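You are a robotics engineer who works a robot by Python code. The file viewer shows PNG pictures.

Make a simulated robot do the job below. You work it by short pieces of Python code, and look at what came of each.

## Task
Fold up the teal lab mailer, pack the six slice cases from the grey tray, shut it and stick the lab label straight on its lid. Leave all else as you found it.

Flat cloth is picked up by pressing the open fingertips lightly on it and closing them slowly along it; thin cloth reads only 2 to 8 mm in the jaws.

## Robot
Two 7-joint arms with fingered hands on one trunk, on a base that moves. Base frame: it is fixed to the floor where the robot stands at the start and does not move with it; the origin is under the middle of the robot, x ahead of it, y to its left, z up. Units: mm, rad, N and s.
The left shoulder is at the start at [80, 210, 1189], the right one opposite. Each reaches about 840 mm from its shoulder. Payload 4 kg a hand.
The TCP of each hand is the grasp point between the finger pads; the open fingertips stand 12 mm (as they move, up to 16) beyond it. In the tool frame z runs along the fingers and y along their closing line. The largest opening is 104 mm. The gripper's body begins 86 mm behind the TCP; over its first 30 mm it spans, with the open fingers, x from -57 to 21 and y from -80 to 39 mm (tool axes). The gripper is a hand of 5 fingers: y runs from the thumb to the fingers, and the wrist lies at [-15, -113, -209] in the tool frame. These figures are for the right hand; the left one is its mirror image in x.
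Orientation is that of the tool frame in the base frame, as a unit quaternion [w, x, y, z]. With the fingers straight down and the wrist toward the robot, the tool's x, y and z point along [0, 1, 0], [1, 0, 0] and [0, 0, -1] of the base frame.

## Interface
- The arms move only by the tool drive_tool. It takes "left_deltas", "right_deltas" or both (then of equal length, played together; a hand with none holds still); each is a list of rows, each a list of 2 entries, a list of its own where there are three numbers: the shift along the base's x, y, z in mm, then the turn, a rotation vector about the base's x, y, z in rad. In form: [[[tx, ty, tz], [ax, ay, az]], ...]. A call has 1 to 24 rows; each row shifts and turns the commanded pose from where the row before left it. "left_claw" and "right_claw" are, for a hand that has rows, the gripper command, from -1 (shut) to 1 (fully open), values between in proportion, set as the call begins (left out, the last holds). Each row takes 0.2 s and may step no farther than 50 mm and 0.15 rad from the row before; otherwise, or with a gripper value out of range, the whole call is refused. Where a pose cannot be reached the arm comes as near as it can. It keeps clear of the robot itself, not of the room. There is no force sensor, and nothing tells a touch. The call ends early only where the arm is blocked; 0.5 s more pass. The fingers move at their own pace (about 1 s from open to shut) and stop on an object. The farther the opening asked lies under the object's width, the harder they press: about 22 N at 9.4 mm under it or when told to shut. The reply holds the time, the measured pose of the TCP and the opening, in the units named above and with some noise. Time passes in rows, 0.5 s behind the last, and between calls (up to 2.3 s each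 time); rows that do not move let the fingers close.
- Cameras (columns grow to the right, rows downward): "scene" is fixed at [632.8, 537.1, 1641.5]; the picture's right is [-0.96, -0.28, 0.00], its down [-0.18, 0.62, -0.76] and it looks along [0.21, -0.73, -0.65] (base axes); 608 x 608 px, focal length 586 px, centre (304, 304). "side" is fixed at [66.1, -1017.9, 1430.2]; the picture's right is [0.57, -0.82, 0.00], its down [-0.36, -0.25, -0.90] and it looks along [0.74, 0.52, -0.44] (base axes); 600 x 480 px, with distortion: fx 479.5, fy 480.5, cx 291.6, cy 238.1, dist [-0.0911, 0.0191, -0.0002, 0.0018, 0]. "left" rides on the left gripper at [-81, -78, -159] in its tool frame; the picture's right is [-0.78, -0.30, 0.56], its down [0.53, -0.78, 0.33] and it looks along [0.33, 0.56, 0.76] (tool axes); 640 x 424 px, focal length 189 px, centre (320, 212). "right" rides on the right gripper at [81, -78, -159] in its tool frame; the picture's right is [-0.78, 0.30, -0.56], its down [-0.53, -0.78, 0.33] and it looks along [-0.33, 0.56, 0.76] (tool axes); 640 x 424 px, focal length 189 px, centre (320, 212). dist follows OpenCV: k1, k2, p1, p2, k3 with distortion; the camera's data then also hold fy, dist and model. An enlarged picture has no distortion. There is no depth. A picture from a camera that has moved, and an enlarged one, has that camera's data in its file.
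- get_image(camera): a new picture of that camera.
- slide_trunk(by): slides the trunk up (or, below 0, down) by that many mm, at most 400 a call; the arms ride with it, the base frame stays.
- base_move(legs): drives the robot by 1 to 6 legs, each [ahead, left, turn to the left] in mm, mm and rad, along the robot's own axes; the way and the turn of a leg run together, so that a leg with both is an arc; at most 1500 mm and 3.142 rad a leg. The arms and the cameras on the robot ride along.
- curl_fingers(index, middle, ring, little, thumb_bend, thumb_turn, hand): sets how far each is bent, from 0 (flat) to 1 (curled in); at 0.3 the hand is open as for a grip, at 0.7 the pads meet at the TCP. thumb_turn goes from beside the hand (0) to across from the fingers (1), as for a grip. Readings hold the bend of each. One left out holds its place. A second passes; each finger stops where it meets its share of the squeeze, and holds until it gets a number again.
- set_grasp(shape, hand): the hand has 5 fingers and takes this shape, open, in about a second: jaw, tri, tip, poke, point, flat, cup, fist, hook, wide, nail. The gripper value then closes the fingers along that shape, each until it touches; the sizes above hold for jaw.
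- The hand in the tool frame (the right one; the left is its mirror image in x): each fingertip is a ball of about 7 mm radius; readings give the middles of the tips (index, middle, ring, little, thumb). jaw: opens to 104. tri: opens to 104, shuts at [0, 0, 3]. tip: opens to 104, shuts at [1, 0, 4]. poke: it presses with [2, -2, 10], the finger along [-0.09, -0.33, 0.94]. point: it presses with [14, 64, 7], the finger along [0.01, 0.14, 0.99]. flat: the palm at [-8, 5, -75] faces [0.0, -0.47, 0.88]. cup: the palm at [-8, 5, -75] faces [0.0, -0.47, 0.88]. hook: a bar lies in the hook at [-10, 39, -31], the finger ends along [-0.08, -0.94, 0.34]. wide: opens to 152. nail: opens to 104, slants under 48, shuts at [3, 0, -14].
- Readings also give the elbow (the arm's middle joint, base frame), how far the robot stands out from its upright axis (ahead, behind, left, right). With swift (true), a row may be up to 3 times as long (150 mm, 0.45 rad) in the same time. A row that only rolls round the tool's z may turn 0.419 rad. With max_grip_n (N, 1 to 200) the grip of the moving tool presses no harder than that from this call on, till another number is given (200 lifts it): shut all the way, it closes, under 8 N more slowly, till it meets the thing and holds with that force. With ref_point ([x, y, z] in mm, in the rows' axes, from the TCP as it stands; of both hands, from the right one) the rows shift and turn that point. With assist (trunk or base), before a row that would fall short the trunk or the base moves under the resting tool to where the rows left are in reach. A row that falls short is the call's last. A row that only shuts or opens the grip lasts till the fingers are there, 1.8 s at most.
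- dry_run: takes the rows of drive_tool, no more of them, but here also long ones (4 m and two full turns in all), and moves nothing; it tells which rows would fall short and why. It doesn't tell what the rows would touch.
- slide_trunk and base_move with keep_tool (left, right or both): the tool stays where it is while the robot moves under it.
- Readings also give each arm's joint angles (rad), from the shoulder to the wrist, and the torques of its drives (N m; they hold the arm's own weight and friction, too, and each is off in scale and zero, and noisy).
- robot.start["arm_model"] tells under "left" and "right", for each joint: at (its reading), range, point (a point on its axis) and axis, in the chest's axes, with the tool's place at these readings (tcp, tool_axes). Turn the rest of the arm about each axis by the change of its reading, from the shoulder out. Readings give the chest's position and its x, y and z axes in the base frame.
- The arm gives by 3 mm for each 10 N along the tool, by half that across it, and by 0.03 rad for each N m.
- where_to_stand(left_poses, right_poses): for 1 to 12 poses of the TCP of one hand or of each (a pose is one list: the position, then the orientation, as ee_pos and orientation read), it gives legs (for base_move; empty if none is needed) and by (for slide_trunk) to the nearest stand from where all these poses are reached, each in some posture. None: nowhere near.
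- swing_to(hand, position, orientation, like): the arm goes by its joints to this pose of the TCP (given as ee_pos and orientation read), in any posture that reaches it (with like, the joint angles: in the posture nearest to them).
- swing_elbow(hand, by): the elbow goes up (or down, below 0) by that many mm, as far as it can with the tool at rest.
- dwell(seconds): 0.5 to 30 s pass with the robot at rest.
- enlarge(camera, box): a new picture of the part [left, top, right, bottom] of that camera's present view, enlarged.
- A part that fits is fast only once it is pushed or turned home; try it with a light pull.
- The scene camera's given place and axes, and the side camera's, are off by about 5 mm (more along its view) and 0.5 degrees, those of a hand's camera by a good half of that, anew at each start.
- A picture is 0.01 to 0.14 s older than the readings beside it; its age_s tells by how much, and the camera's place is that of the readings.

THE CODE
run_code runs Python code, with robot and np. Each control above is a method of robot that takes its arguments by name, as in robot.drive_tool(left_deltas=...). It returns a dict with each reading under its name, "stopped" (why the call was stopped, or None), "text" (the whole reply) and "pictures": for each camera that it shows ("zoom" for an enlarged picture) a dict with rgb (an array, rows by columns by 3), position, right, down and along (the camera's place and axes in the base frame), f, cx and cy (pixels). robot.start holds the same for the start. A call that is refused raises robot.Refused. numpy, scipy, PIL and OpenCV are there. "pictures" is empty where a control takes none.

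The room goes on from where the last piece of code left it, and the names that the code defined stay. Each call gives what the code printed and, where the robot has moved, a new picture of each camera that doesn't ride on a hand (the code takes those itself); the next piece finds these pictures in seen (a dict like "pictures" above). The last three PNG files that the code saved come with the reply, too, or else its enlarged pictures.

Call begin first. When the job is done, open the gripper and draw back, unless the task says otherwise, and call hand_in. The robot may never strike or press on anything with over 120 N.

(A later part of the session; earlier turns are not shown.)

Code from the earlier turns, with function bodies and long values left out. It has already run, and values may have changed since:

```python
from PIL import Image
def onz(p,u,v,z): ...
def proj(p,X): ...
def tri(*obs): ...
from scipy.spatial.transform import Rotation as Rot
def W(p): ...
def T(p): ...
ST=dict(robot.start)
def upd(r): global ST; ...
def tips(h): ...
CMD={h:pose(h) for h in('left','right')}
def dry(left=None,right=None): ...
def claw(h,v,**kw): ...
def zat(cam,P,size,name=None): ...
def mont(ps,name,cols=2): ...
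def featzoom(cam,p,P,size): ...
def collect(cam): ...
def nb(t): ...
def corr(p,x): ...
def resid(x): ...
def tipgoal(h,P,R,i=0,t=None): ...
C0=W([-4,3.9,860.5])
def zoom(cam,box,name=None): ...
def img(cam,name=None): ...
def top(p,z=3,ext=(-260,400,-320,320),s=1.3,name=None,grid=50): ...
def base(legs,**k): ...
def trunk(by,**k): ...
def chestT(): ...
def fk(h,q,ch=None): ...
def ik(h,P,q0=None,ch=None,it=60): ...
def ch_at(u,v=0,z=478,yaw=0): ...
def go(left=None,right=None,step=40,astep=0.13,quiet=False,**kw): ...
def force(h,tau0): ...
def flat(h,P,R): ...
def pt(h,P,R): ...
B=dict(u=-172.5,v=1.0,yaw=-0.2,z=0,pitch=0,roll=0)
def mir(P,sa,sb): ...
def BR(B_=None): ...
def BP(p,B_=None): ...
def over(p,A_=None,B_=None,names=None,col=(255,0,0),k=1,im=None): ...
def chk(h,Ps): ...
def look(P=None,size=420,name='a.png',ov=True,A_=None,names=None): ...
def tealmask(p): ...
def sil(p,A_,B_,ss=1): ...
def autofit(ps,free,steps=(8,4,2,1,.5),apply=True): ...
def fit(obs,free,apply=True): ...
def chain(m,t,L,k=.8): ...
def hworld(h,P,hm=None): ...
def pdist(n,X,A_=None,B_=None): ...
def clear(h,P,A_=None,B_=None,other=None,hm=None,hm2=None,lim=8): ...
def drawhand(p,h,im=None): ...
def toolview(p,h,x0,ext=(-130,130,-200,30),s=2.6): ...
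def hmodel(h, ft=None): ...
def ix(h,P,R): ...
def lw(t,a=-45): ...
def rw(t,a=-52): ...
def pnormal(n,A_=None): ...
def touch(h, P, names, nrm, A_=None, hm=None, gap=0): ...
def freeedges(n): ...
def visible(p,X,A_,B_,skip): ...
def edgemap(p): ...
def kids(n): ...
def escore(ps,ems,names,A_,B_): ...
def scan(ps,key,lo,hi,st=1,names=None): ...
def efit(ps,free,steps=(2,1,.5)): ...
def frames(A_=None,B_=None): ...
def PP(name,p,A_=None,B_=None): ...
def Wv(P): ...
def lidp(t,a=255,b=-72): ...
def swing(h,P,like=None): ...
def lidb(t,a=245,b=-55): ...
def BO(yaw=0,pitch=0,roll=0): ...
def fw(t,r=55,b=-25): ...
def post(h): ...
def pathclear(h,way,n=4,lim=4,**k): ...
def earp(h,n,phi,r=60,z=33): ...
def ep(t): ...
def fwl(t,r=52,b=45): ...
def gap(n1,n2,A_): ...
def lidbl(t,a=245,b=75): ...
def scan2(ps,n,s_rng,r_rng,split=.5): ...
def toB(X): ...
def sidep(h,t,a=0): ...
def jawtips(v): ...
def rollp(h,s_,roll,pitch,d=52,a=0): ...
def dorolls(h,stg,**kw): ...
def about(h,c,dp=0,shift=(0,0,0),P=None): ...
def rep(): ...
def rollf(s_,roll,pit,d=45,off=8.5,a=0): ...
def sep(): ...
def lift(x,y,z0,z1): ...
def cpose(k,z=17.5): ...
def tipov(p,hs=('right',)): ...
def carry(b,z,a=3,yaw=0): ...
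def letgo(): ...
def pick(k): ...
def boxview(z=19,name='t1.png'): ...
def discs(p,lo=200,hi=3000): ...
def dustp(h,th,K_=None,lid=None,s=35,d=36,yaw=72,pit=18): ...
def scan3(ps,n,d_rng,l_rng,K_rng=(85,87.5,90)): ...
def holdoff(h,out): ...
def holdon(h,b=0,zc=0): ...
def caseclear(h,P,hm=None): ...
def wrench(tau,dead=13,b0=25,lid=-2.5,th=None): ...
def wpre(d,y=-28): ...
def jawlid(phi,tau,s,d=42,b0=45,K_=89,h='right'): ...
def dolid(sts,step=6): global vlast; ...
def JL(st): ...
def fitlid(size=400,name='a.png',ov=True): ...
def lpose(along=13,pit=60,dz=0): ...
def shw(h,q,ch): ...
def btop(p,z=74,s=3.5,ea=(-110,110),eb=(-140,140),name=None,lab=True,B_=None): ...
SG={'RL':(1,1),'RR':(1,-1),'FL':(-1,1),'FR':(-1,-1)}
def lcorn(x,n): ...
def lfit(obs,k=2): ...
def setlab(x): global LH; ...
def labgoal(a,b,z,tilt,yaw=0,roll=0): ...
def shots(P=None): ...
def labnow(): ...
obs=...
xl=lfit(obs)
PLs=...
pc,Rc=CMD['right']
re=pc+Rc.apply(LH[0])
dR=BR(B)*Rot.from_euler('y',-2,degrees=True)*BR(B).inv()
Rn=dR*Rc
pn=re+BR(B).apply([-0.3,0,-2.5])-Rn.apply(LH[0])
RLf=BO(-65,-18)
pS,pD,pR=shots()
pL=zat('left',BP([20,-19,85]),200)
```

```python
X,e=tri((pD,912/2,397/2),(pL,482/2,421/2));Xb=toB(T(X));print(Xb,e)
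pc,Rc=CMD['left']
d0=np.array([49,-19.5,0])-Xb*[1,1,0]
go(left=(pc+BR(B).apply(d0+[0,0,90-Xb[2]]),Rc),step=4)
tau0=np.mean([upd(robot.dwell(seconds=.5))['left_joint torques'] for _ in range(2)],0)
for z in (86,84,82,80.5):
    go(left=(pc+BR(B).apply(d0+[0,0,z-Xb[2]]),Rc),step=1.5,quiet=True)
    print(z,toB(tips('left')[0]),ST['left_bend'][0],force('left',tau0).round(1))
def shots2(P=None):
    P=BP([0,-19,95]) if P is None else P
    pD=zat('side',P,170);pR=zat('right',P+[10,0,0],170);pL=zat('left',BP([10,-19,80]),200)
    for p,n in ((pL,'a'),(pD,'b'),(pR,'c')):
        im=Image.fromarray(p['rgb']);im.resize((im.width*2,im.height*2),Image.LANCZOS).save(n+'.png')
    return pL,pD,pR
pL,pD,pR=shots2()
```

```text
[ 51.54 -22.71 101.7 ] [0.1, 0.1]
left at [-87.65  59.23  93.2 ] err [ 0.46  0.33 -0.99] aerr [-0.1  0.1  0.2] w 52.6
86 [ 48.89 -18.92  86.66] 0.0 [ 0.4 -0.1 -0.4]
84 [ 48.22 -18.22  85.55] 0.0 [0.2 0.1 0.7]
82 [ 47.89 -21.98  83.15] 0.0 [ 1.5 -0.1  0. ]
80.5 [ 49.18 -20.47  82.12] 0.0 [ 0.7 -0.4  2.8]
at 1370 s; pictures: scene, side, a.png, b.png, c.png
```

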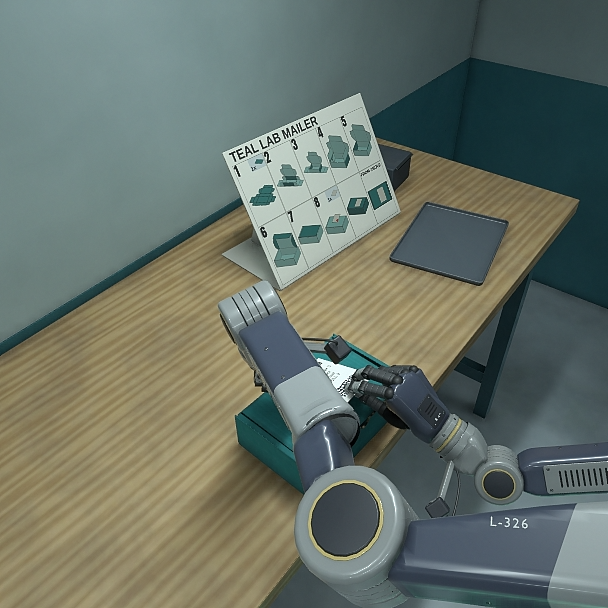

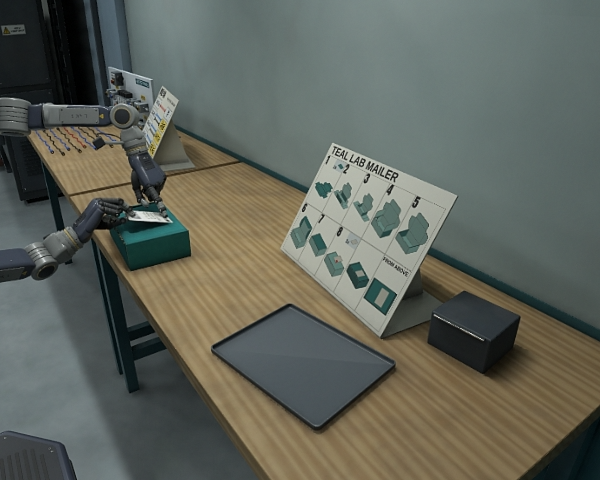

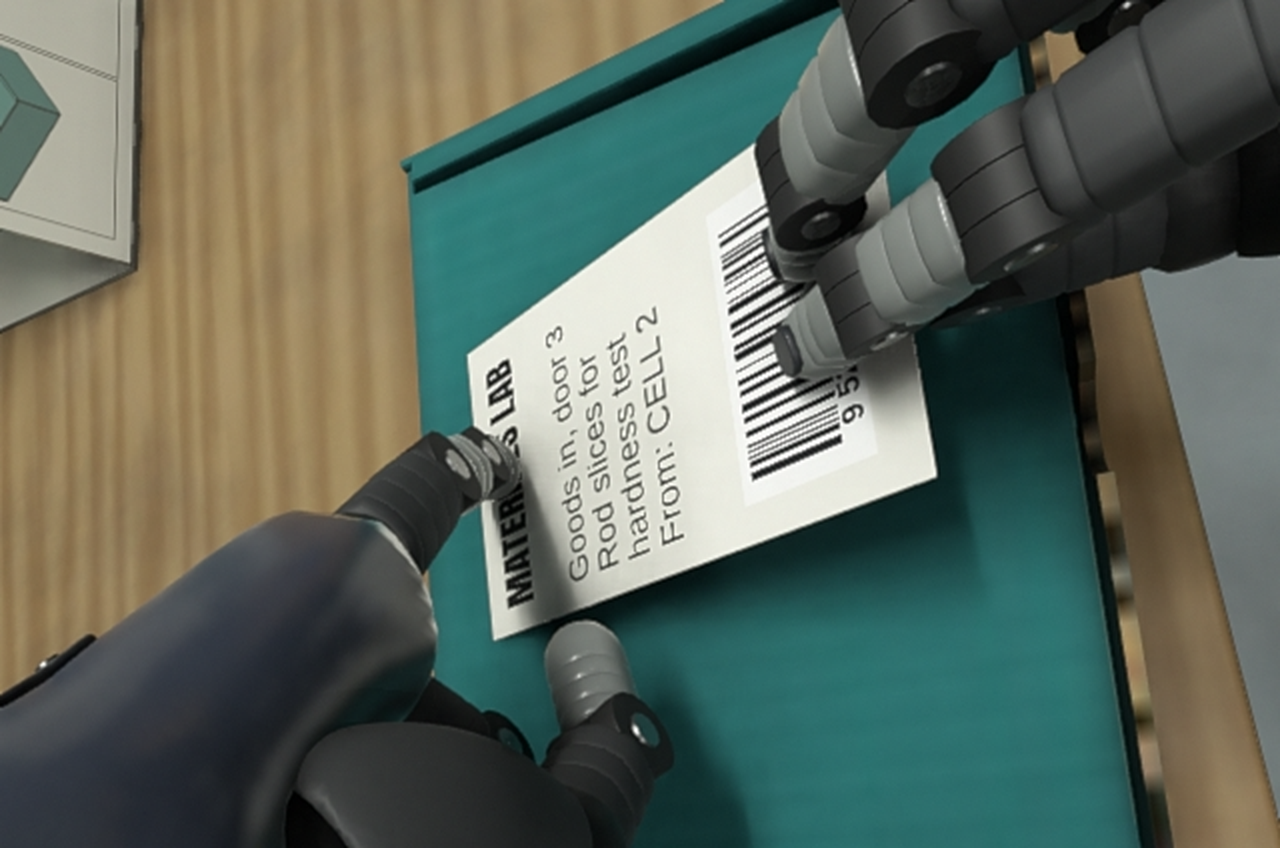

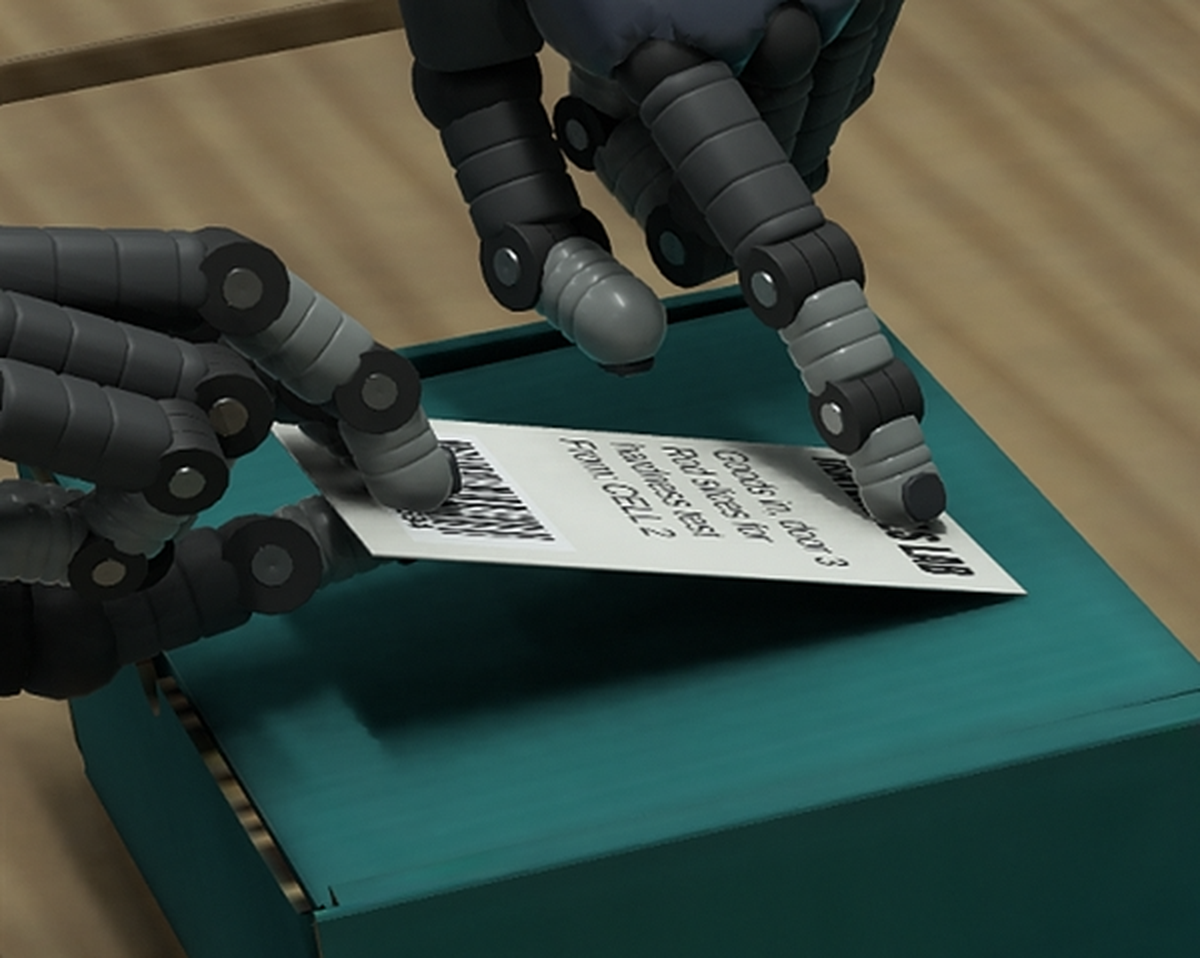

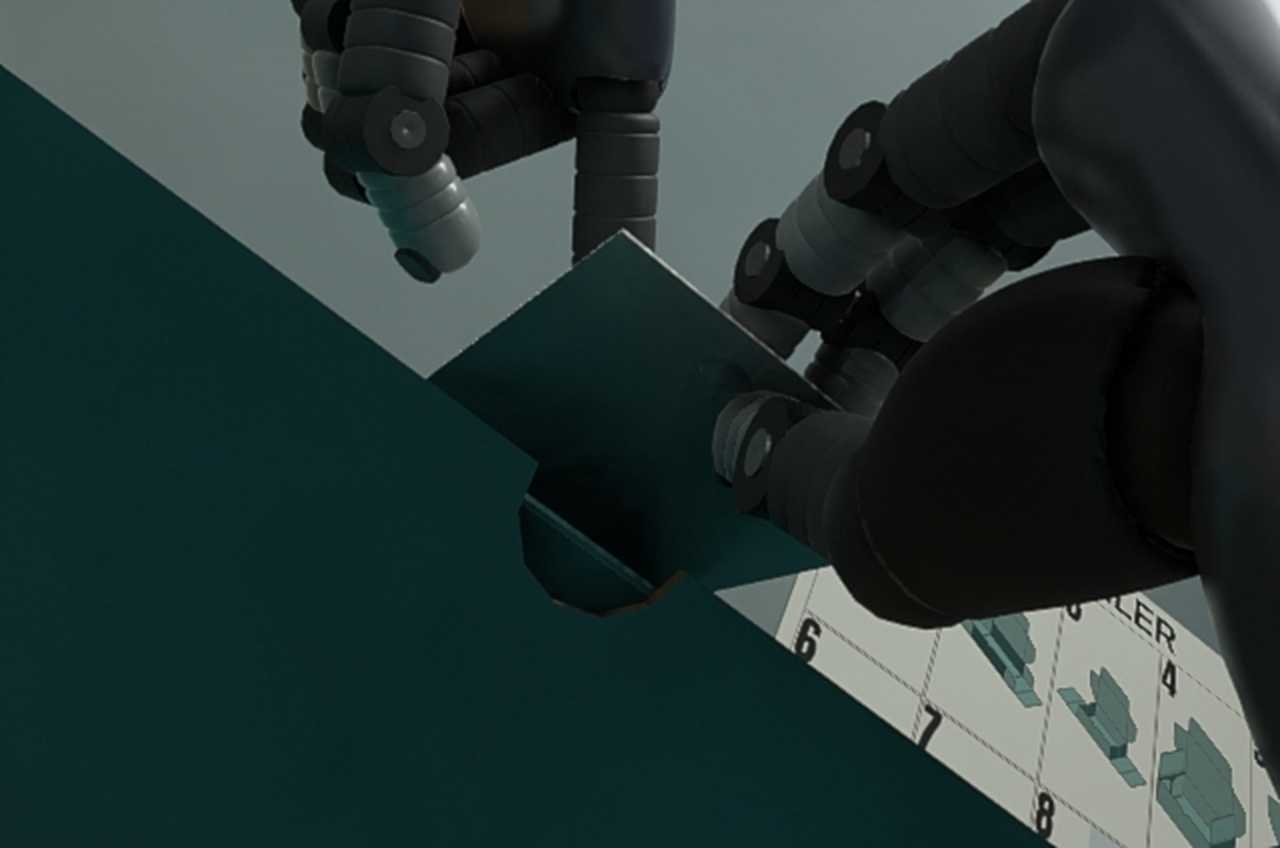

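```python
obs=[(pL,'RL',494,640),(pL,'RR',468,354),(pL,'FL',938,478),(pD,'RR',1026,595),(pD,'FR',373,555),(pD,'FL',272,422),(pR,'FL',622,229)]
xl=lfit(obs)
for n in SG: print(n,lcorn(xl,n))
f=lambda p,u,v,z: toB(T(onz(p,u/2,v/2,C0[2]+z))).round(1)
print('rear edge L cam',f(pL,494,640,75),f(pL,468,354,75),'box rear',f(pL,410,200,75),f(pL,420,430,75),f(pL,428,600,75),'corner',f(pL,402,161,75))
print('side RR',f(pD,1026,595,75),'before',f(pD,1029,602,75))
btop(pL,z=75,name='a.png')
```

```text
[  4.1 -18.9  89.9   1.7  16.5  -0.7 113.3  74.6] [ 0.5 -1.3  0.3  0.3 -0.8 -0.5  0.8 -0.5  0.7  0.4 -2.  -0.9 -1.5  0.2 -0.3 -0.1]
RL [57.14 20.02 73.29]
RR [ 59.57 -54.55  74.16]
FL [-51.45  16.85 105.55]
FR [-49.02 -57.72 106.42]
rear edge L cam [56.7 21.7 75. ] [ 59.3 -54.4  75. ] box rear [  75.3 -104.6   75. ] [ 75.9 -38.3  75. ] [76.1  7.9 75. ] corner [  77.4 -117.3   75. ]
side RR [ 58.  -57.2  75. ] before [ 57.5 -60.4  75. ]
at 1370 s; pictures: a.png
```

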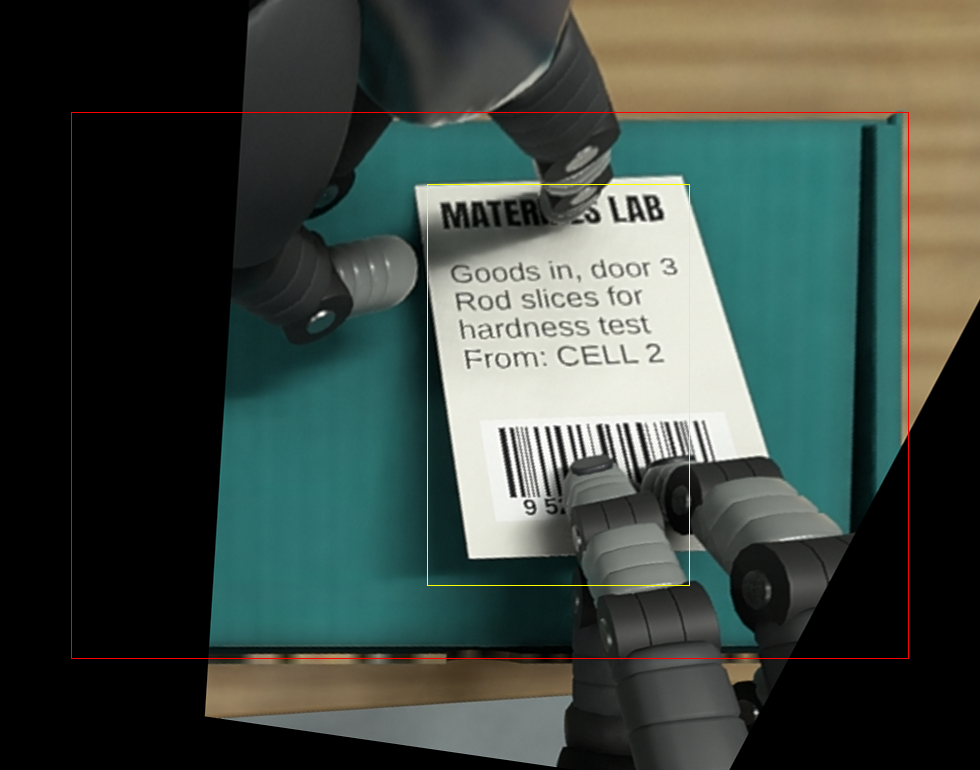

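```python
pr,Rr=CMD['right'];pl,Rl=CMD['left']
Rz=Rot.from_euler('z',-1.5,degrees=True)
go(right=(pr+BR(B).apply([0,2,0]),Rz*Rr),left=(pl+BR(B).apply([0,-1.5,0]),Rl),step=.7)
robot.dwell(seconds=.7)
pL,pD,pR=shots2()
btop(pL,z=75,name='c.png')
print(force('left',tau0))
```

```text
left at [-86.62  56.84  86.3 ] err [ 1.58 -0.56  1.61] aerr [-0.6 -0.4 -0.1] w 51.4
right at [-151.8   -35.97  104.7 ] err [-0.82 -2.15  0.81] aerr [0.2 0.  0.1] w 0.6
[ 0.77 -0.07  4.49]
at 1371 s; pictures: scene, side, a.png, b.png, c.png
```

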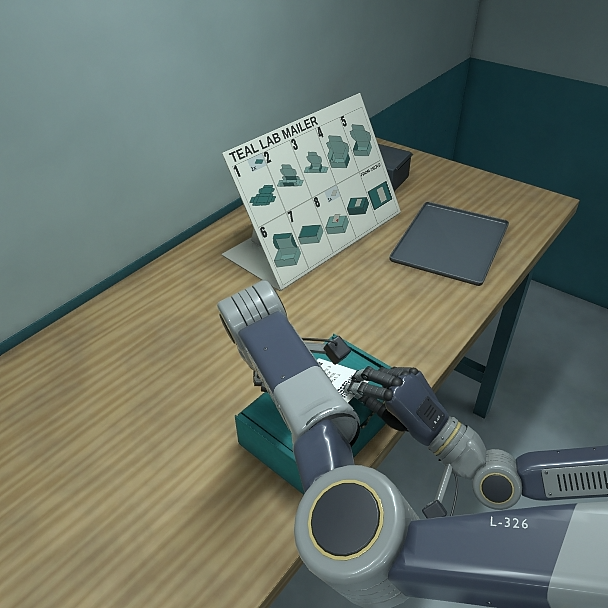

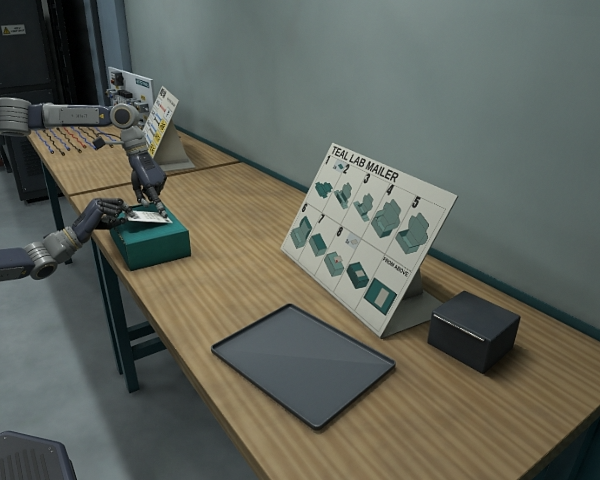

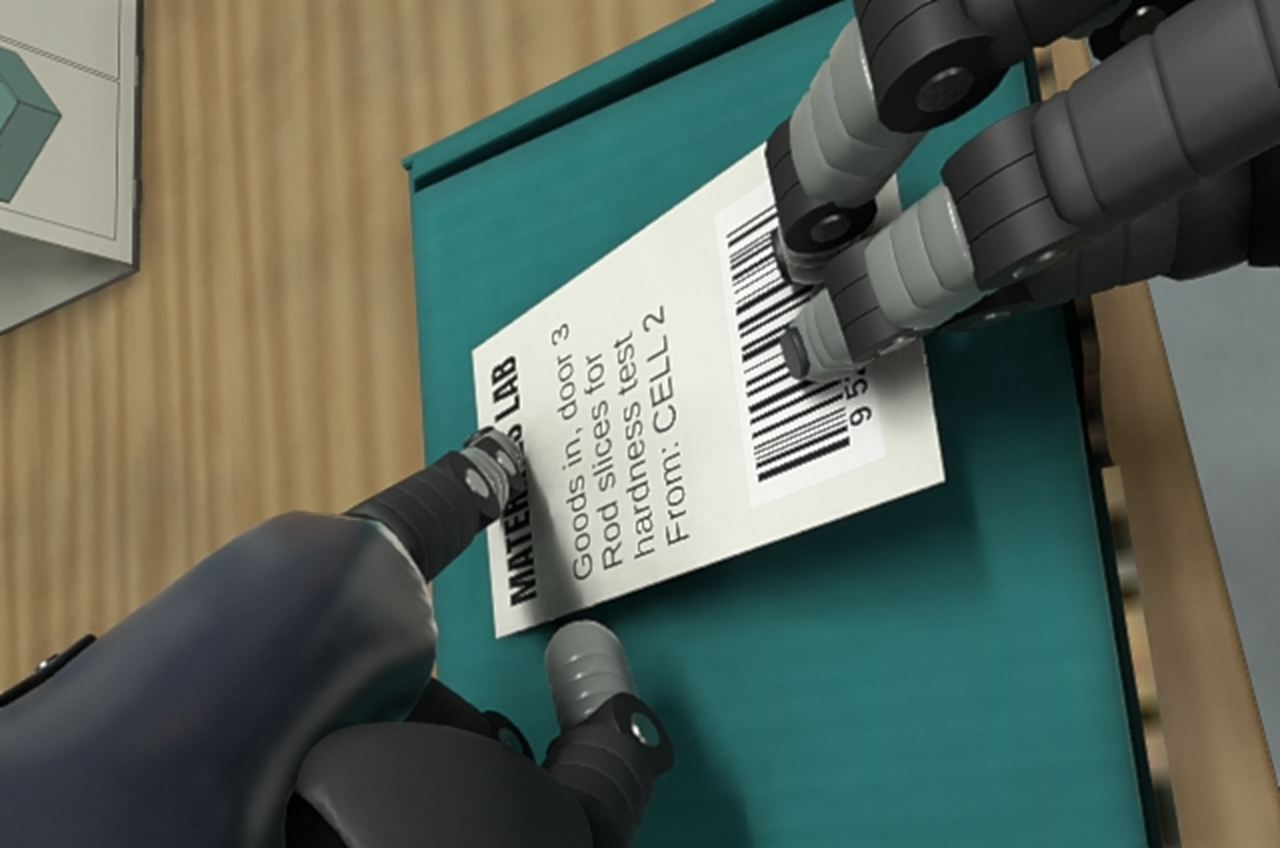

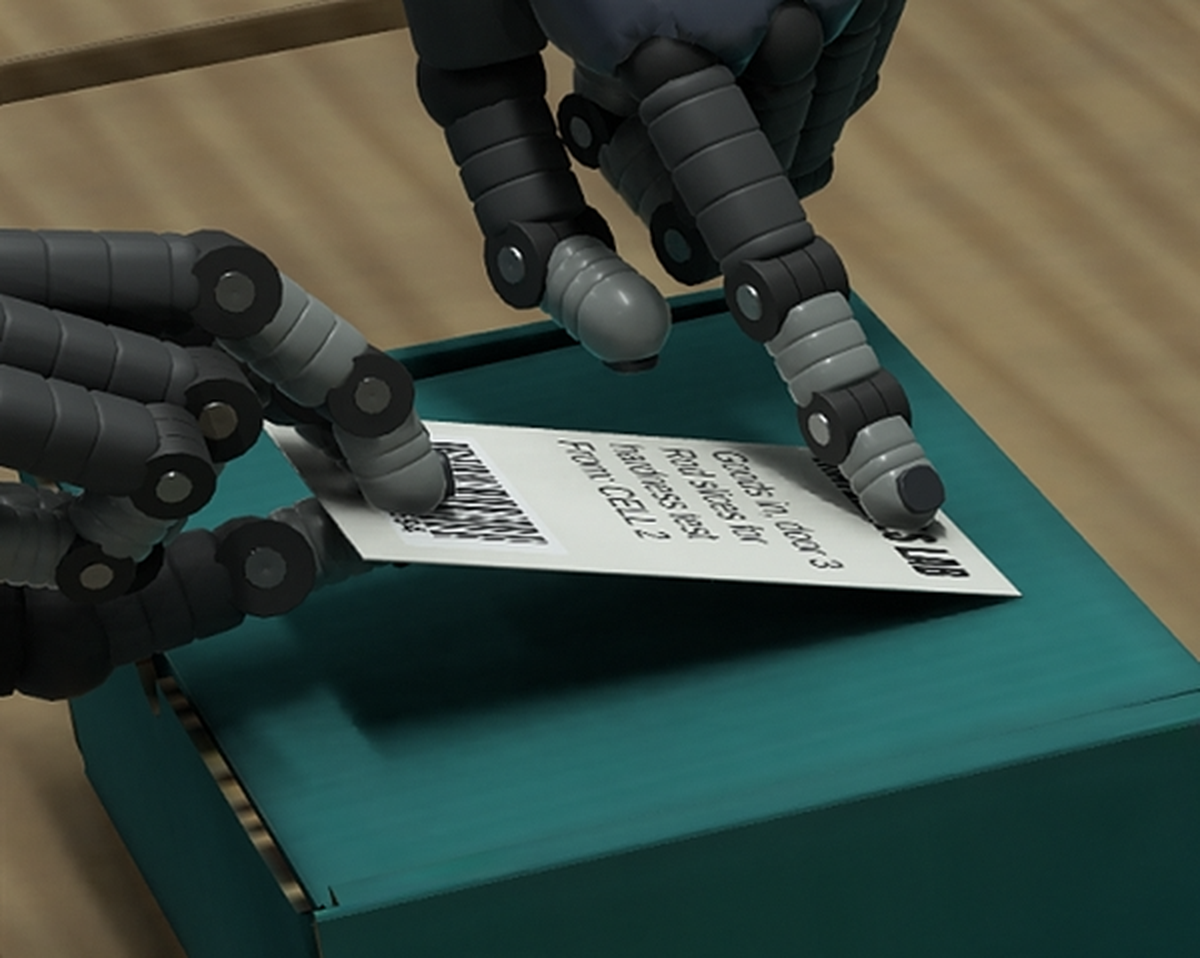

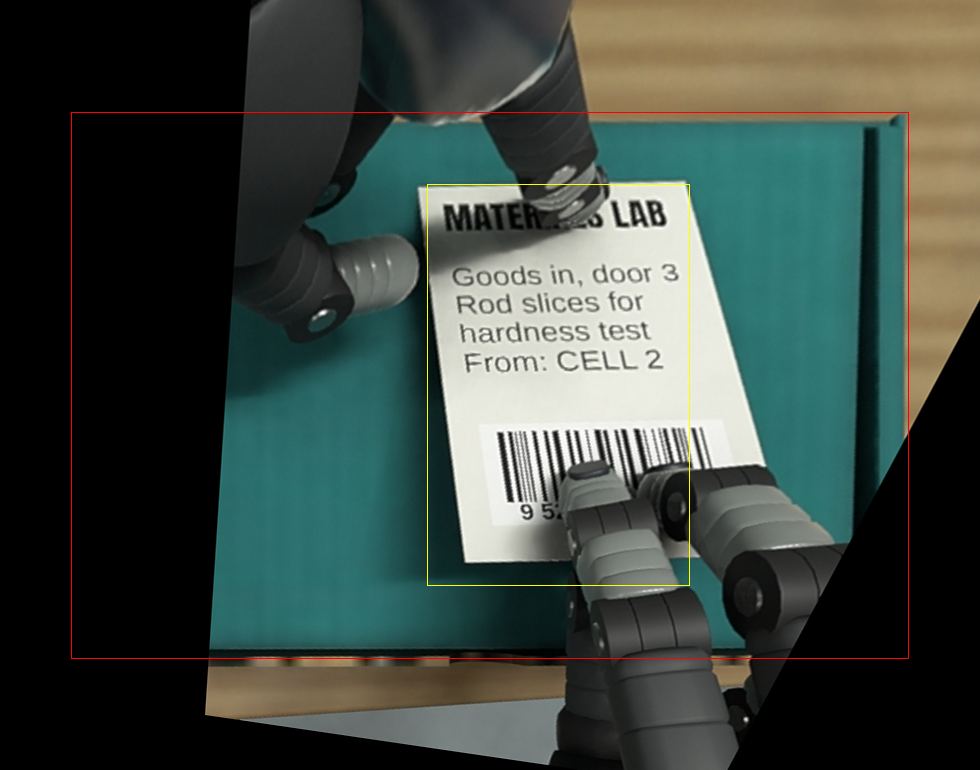

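```python
obs=[(pL,'RL',496,638),(pL,'RR',472,351),(pL,'FL',945,482),(pD,'RR',1022,597),(pD,'FR',363,559),(pD,'FL',264,424)]
xl=lfit(obs)
pr,Rr=CMD['right']
go(right=(pr+BR(B).apply([0,2,0]),Rot.from_euler('z',-1,degrees=True)*Rr),step=.7)
robot.dwell(seconds=.7)
pL,pD,pR=shots2()
btop(pL,z=75,name='c.png')
print(force('left',tau0),ST['left_bend'])
```

```text
[  3.1 -18.6  89.2   0.7  16.   -1.2 113.7  74.9] [ 0.5 -0.9  0.1  0.2 -0.8  0.6  0.6 -0.5  0.4  0.4 -1.3 -0.3 -0.2 -0. ]
right at [-151.42  -33.89  104.  ] err [-0.57 -2.07  0.11] aerr [-0.1 -0.1 -0.2] w 0.6
[ 1.02 -1.48  0.64] [0.0, 1.0, 1.0, 1.0, 0.98, 0.87]
at 1373 s; pictures: scene, side, a.png, b.png, c.png
```

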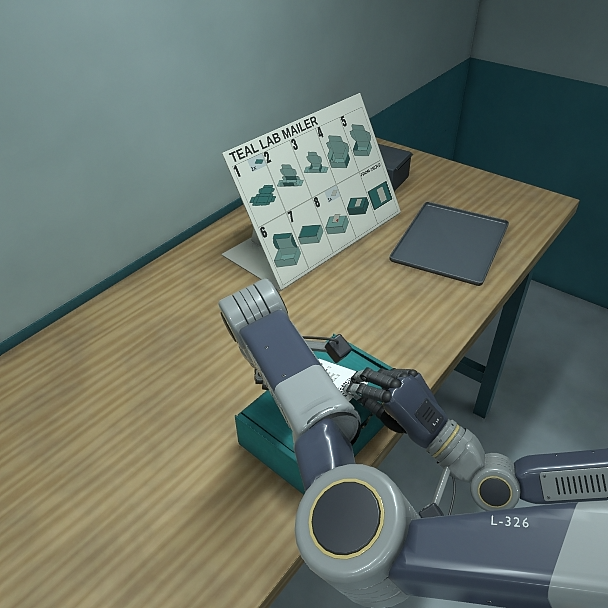

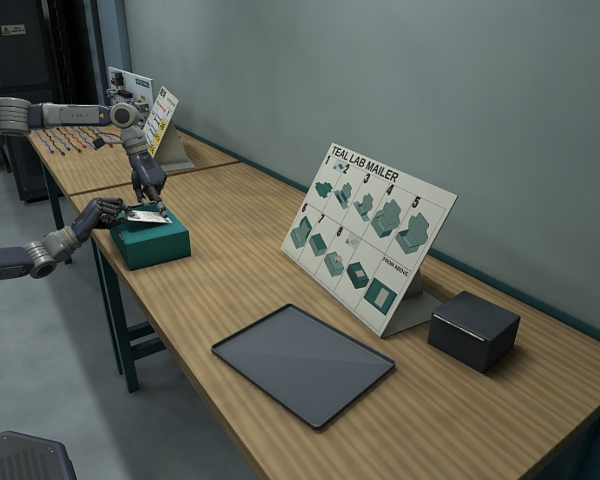

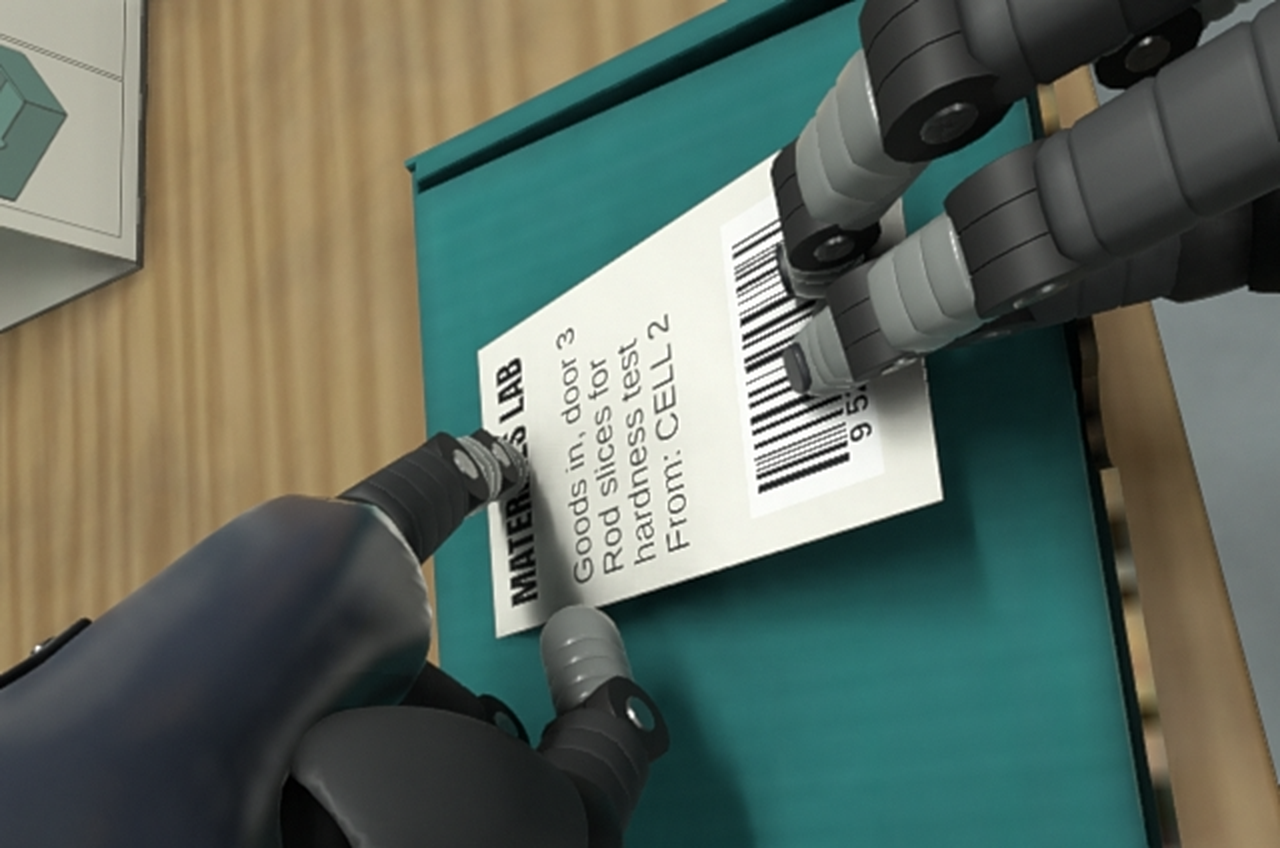

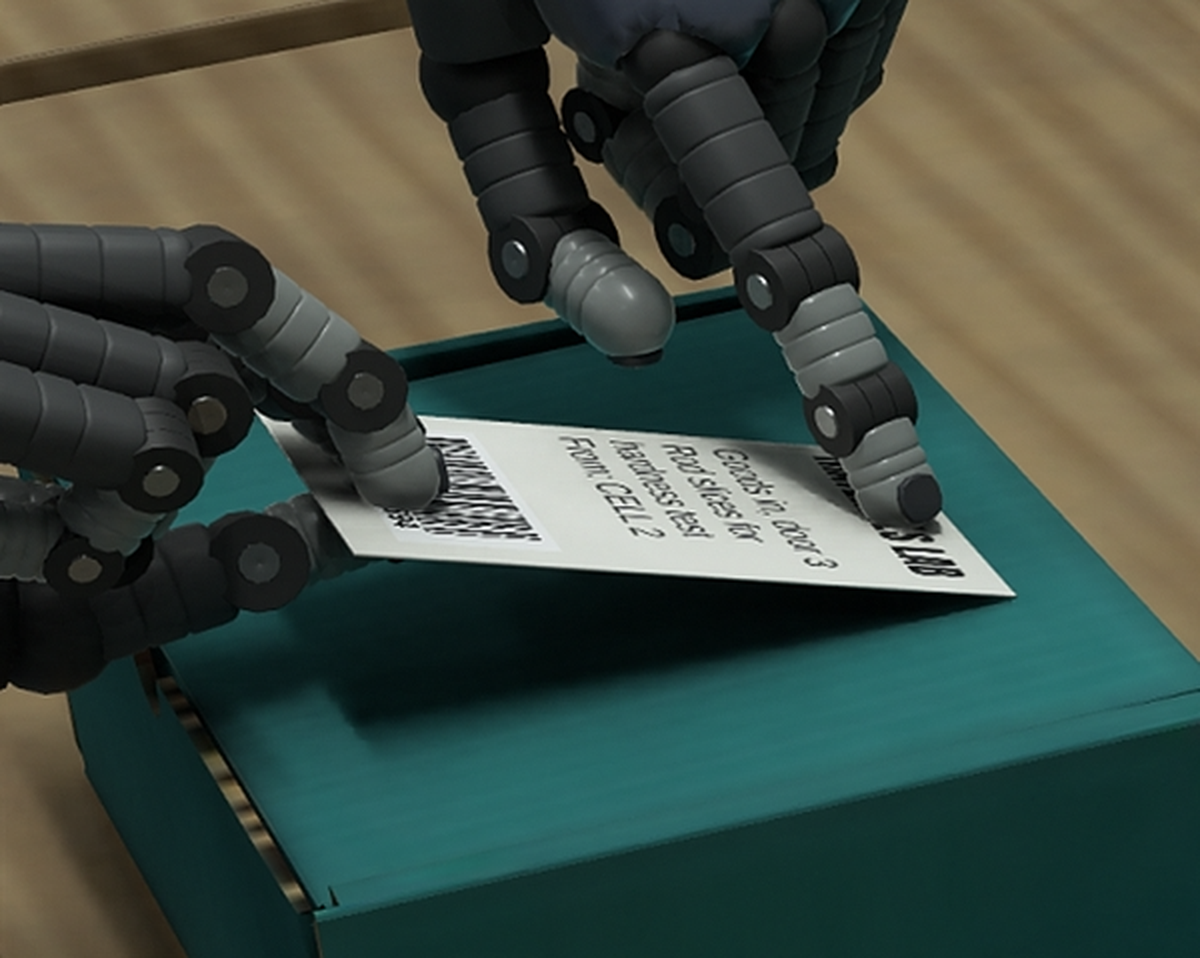

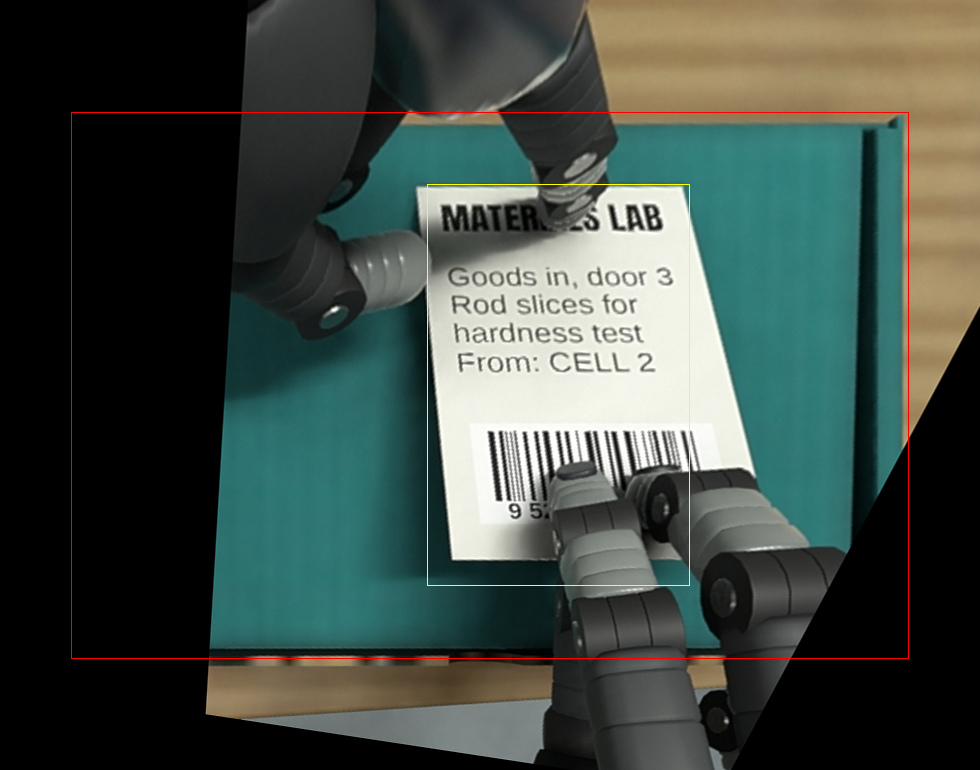

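```python
pl,Rl=CMD['left'];pr,Rr=CMD['right']
go(left=(pl+[0,0,-.8],Rl),right=(pr,Rr),step=.5)
claw('right',-0.76)
upd(robot.dwell(seconds=1))
print(ST['right_gripper_width'],ST['right_fingertips'],force('left',tau0))
pL,pD,pR=shots2()
mont([btop(pL,z=75,s=2.2),pR['rgb']],'c.png')
```

```text
left at [-85.86  58.21  85.2 ] err [2.34 0.8  1.31] aerr [-0.5 -0.5  0. ] w 51.8
right at [-151.68  -33.78  104.  ] err [-0.83 -1.95  0.11] aerr [-0.1 -0.   0. ] w 0.0
13.2 [[8.4, 13.4, 3.9], [-9.1, 12.4, 4.2], [-25.1, -6.2, -56.3], [-35.4, -8.7, -62.2], [0.1, -13.9, 3.1]] [ 0.91 -0.19  0.69]
at 1377 s; pictures: scene, side, a.png, b.png, c.png
```

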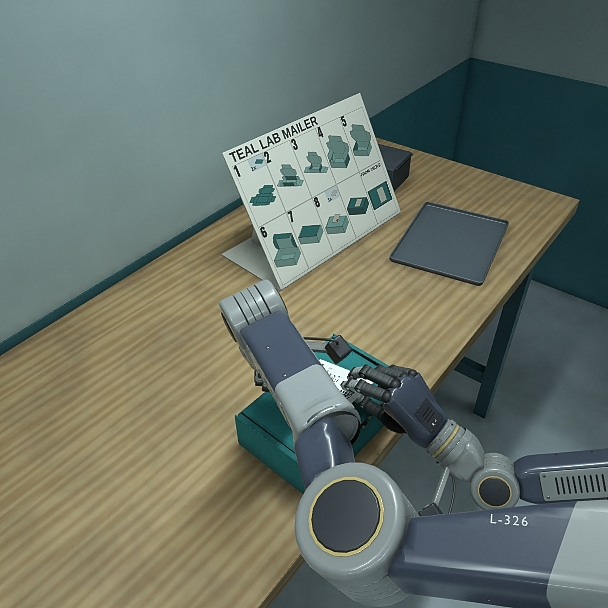

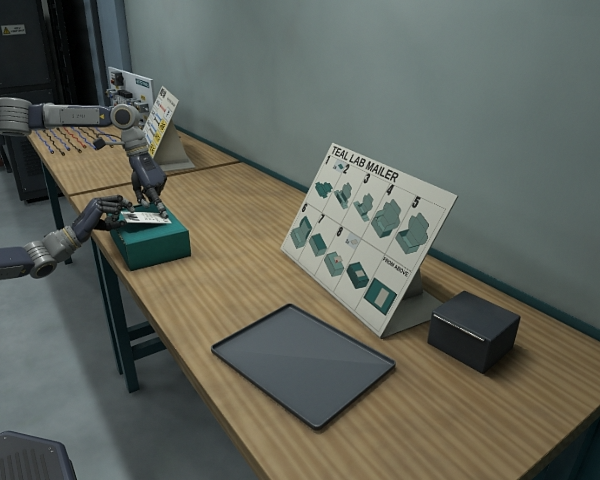

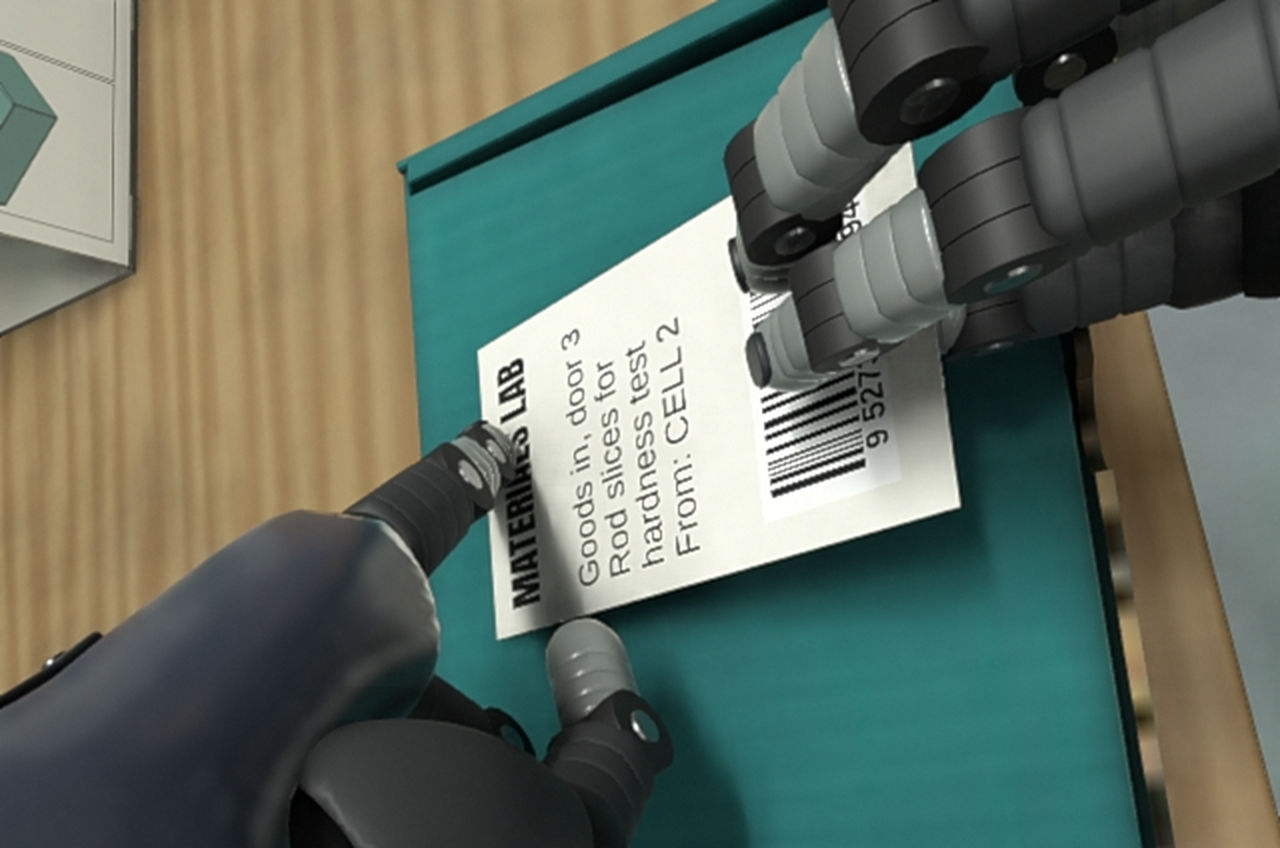

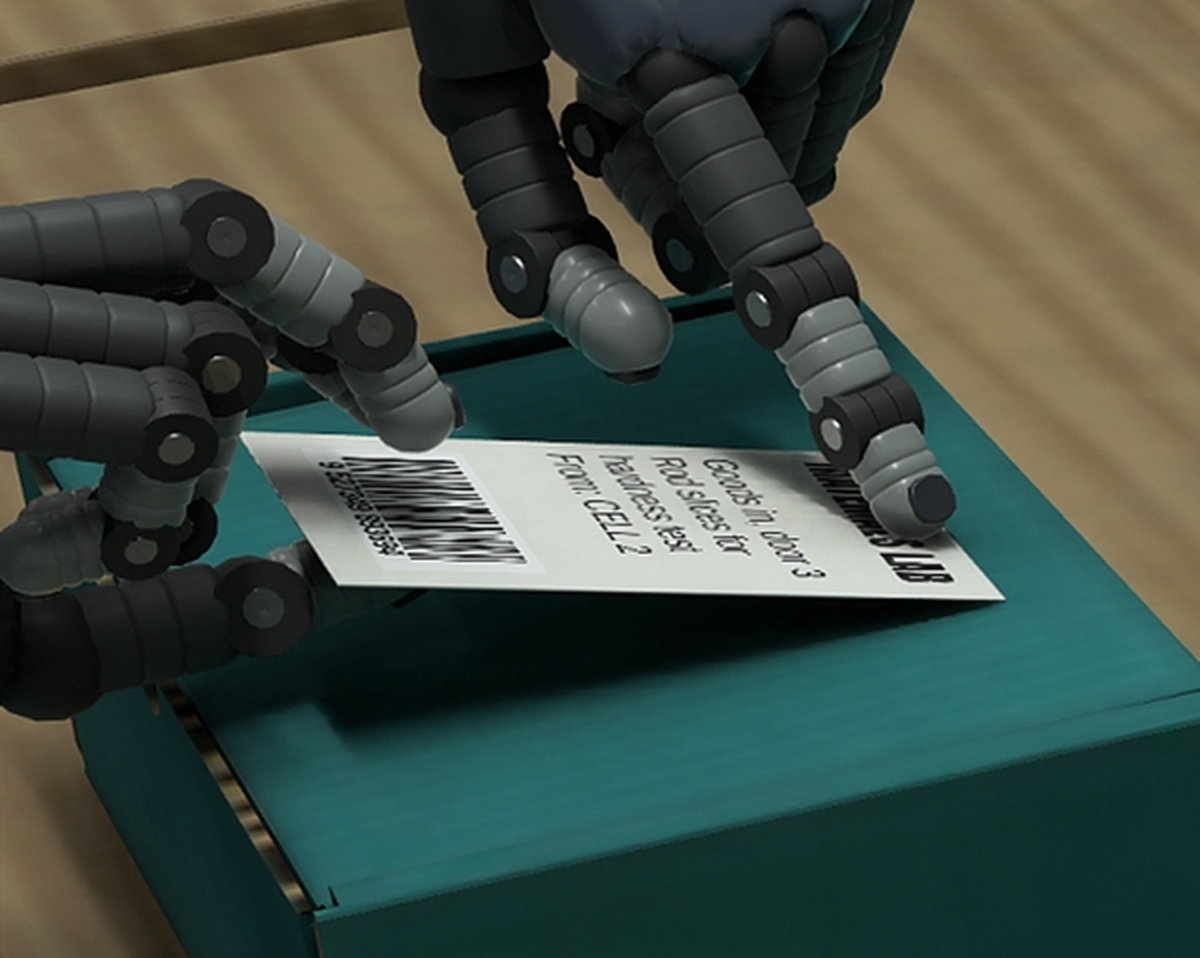

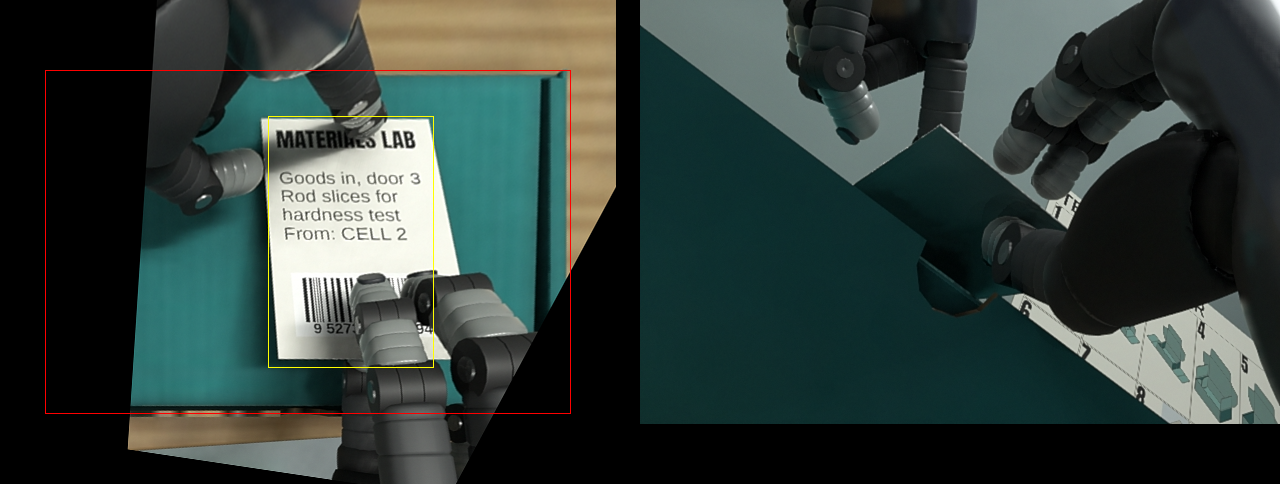

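```python
pl,Rl=CMD['left'];pr,Rr=CMD['right']
go(left=(pl+BR(B).apply([-.7,0,-1]),Rl),step=.5)
print(force('left',tau0))
go(right=(pr+BR(B).apply([-10,0,-1]),Rr),step=2)
print(force('left',tau0))
pL,pD,pR=shots2()
mont([btop(pL,z=75,s=2.2),pR['rgb']],'c.png')
```

```text
left at [-88.3   58.13  81.8 ] err [ 0.61  0.68 -1.09] aerr [-0.  -0.1  0. ] w 57.3
[-0.59  0.57  0.84]
right at [-160.85  -31.08  103.2 ] err [-0.02  0.11  0.31] aerr [-0.1  0.   0.1] w 13.2
[-0.25  0.55  1.82]
at 1380 s; pictures: scene, side, a.png, b.png, c.png
```

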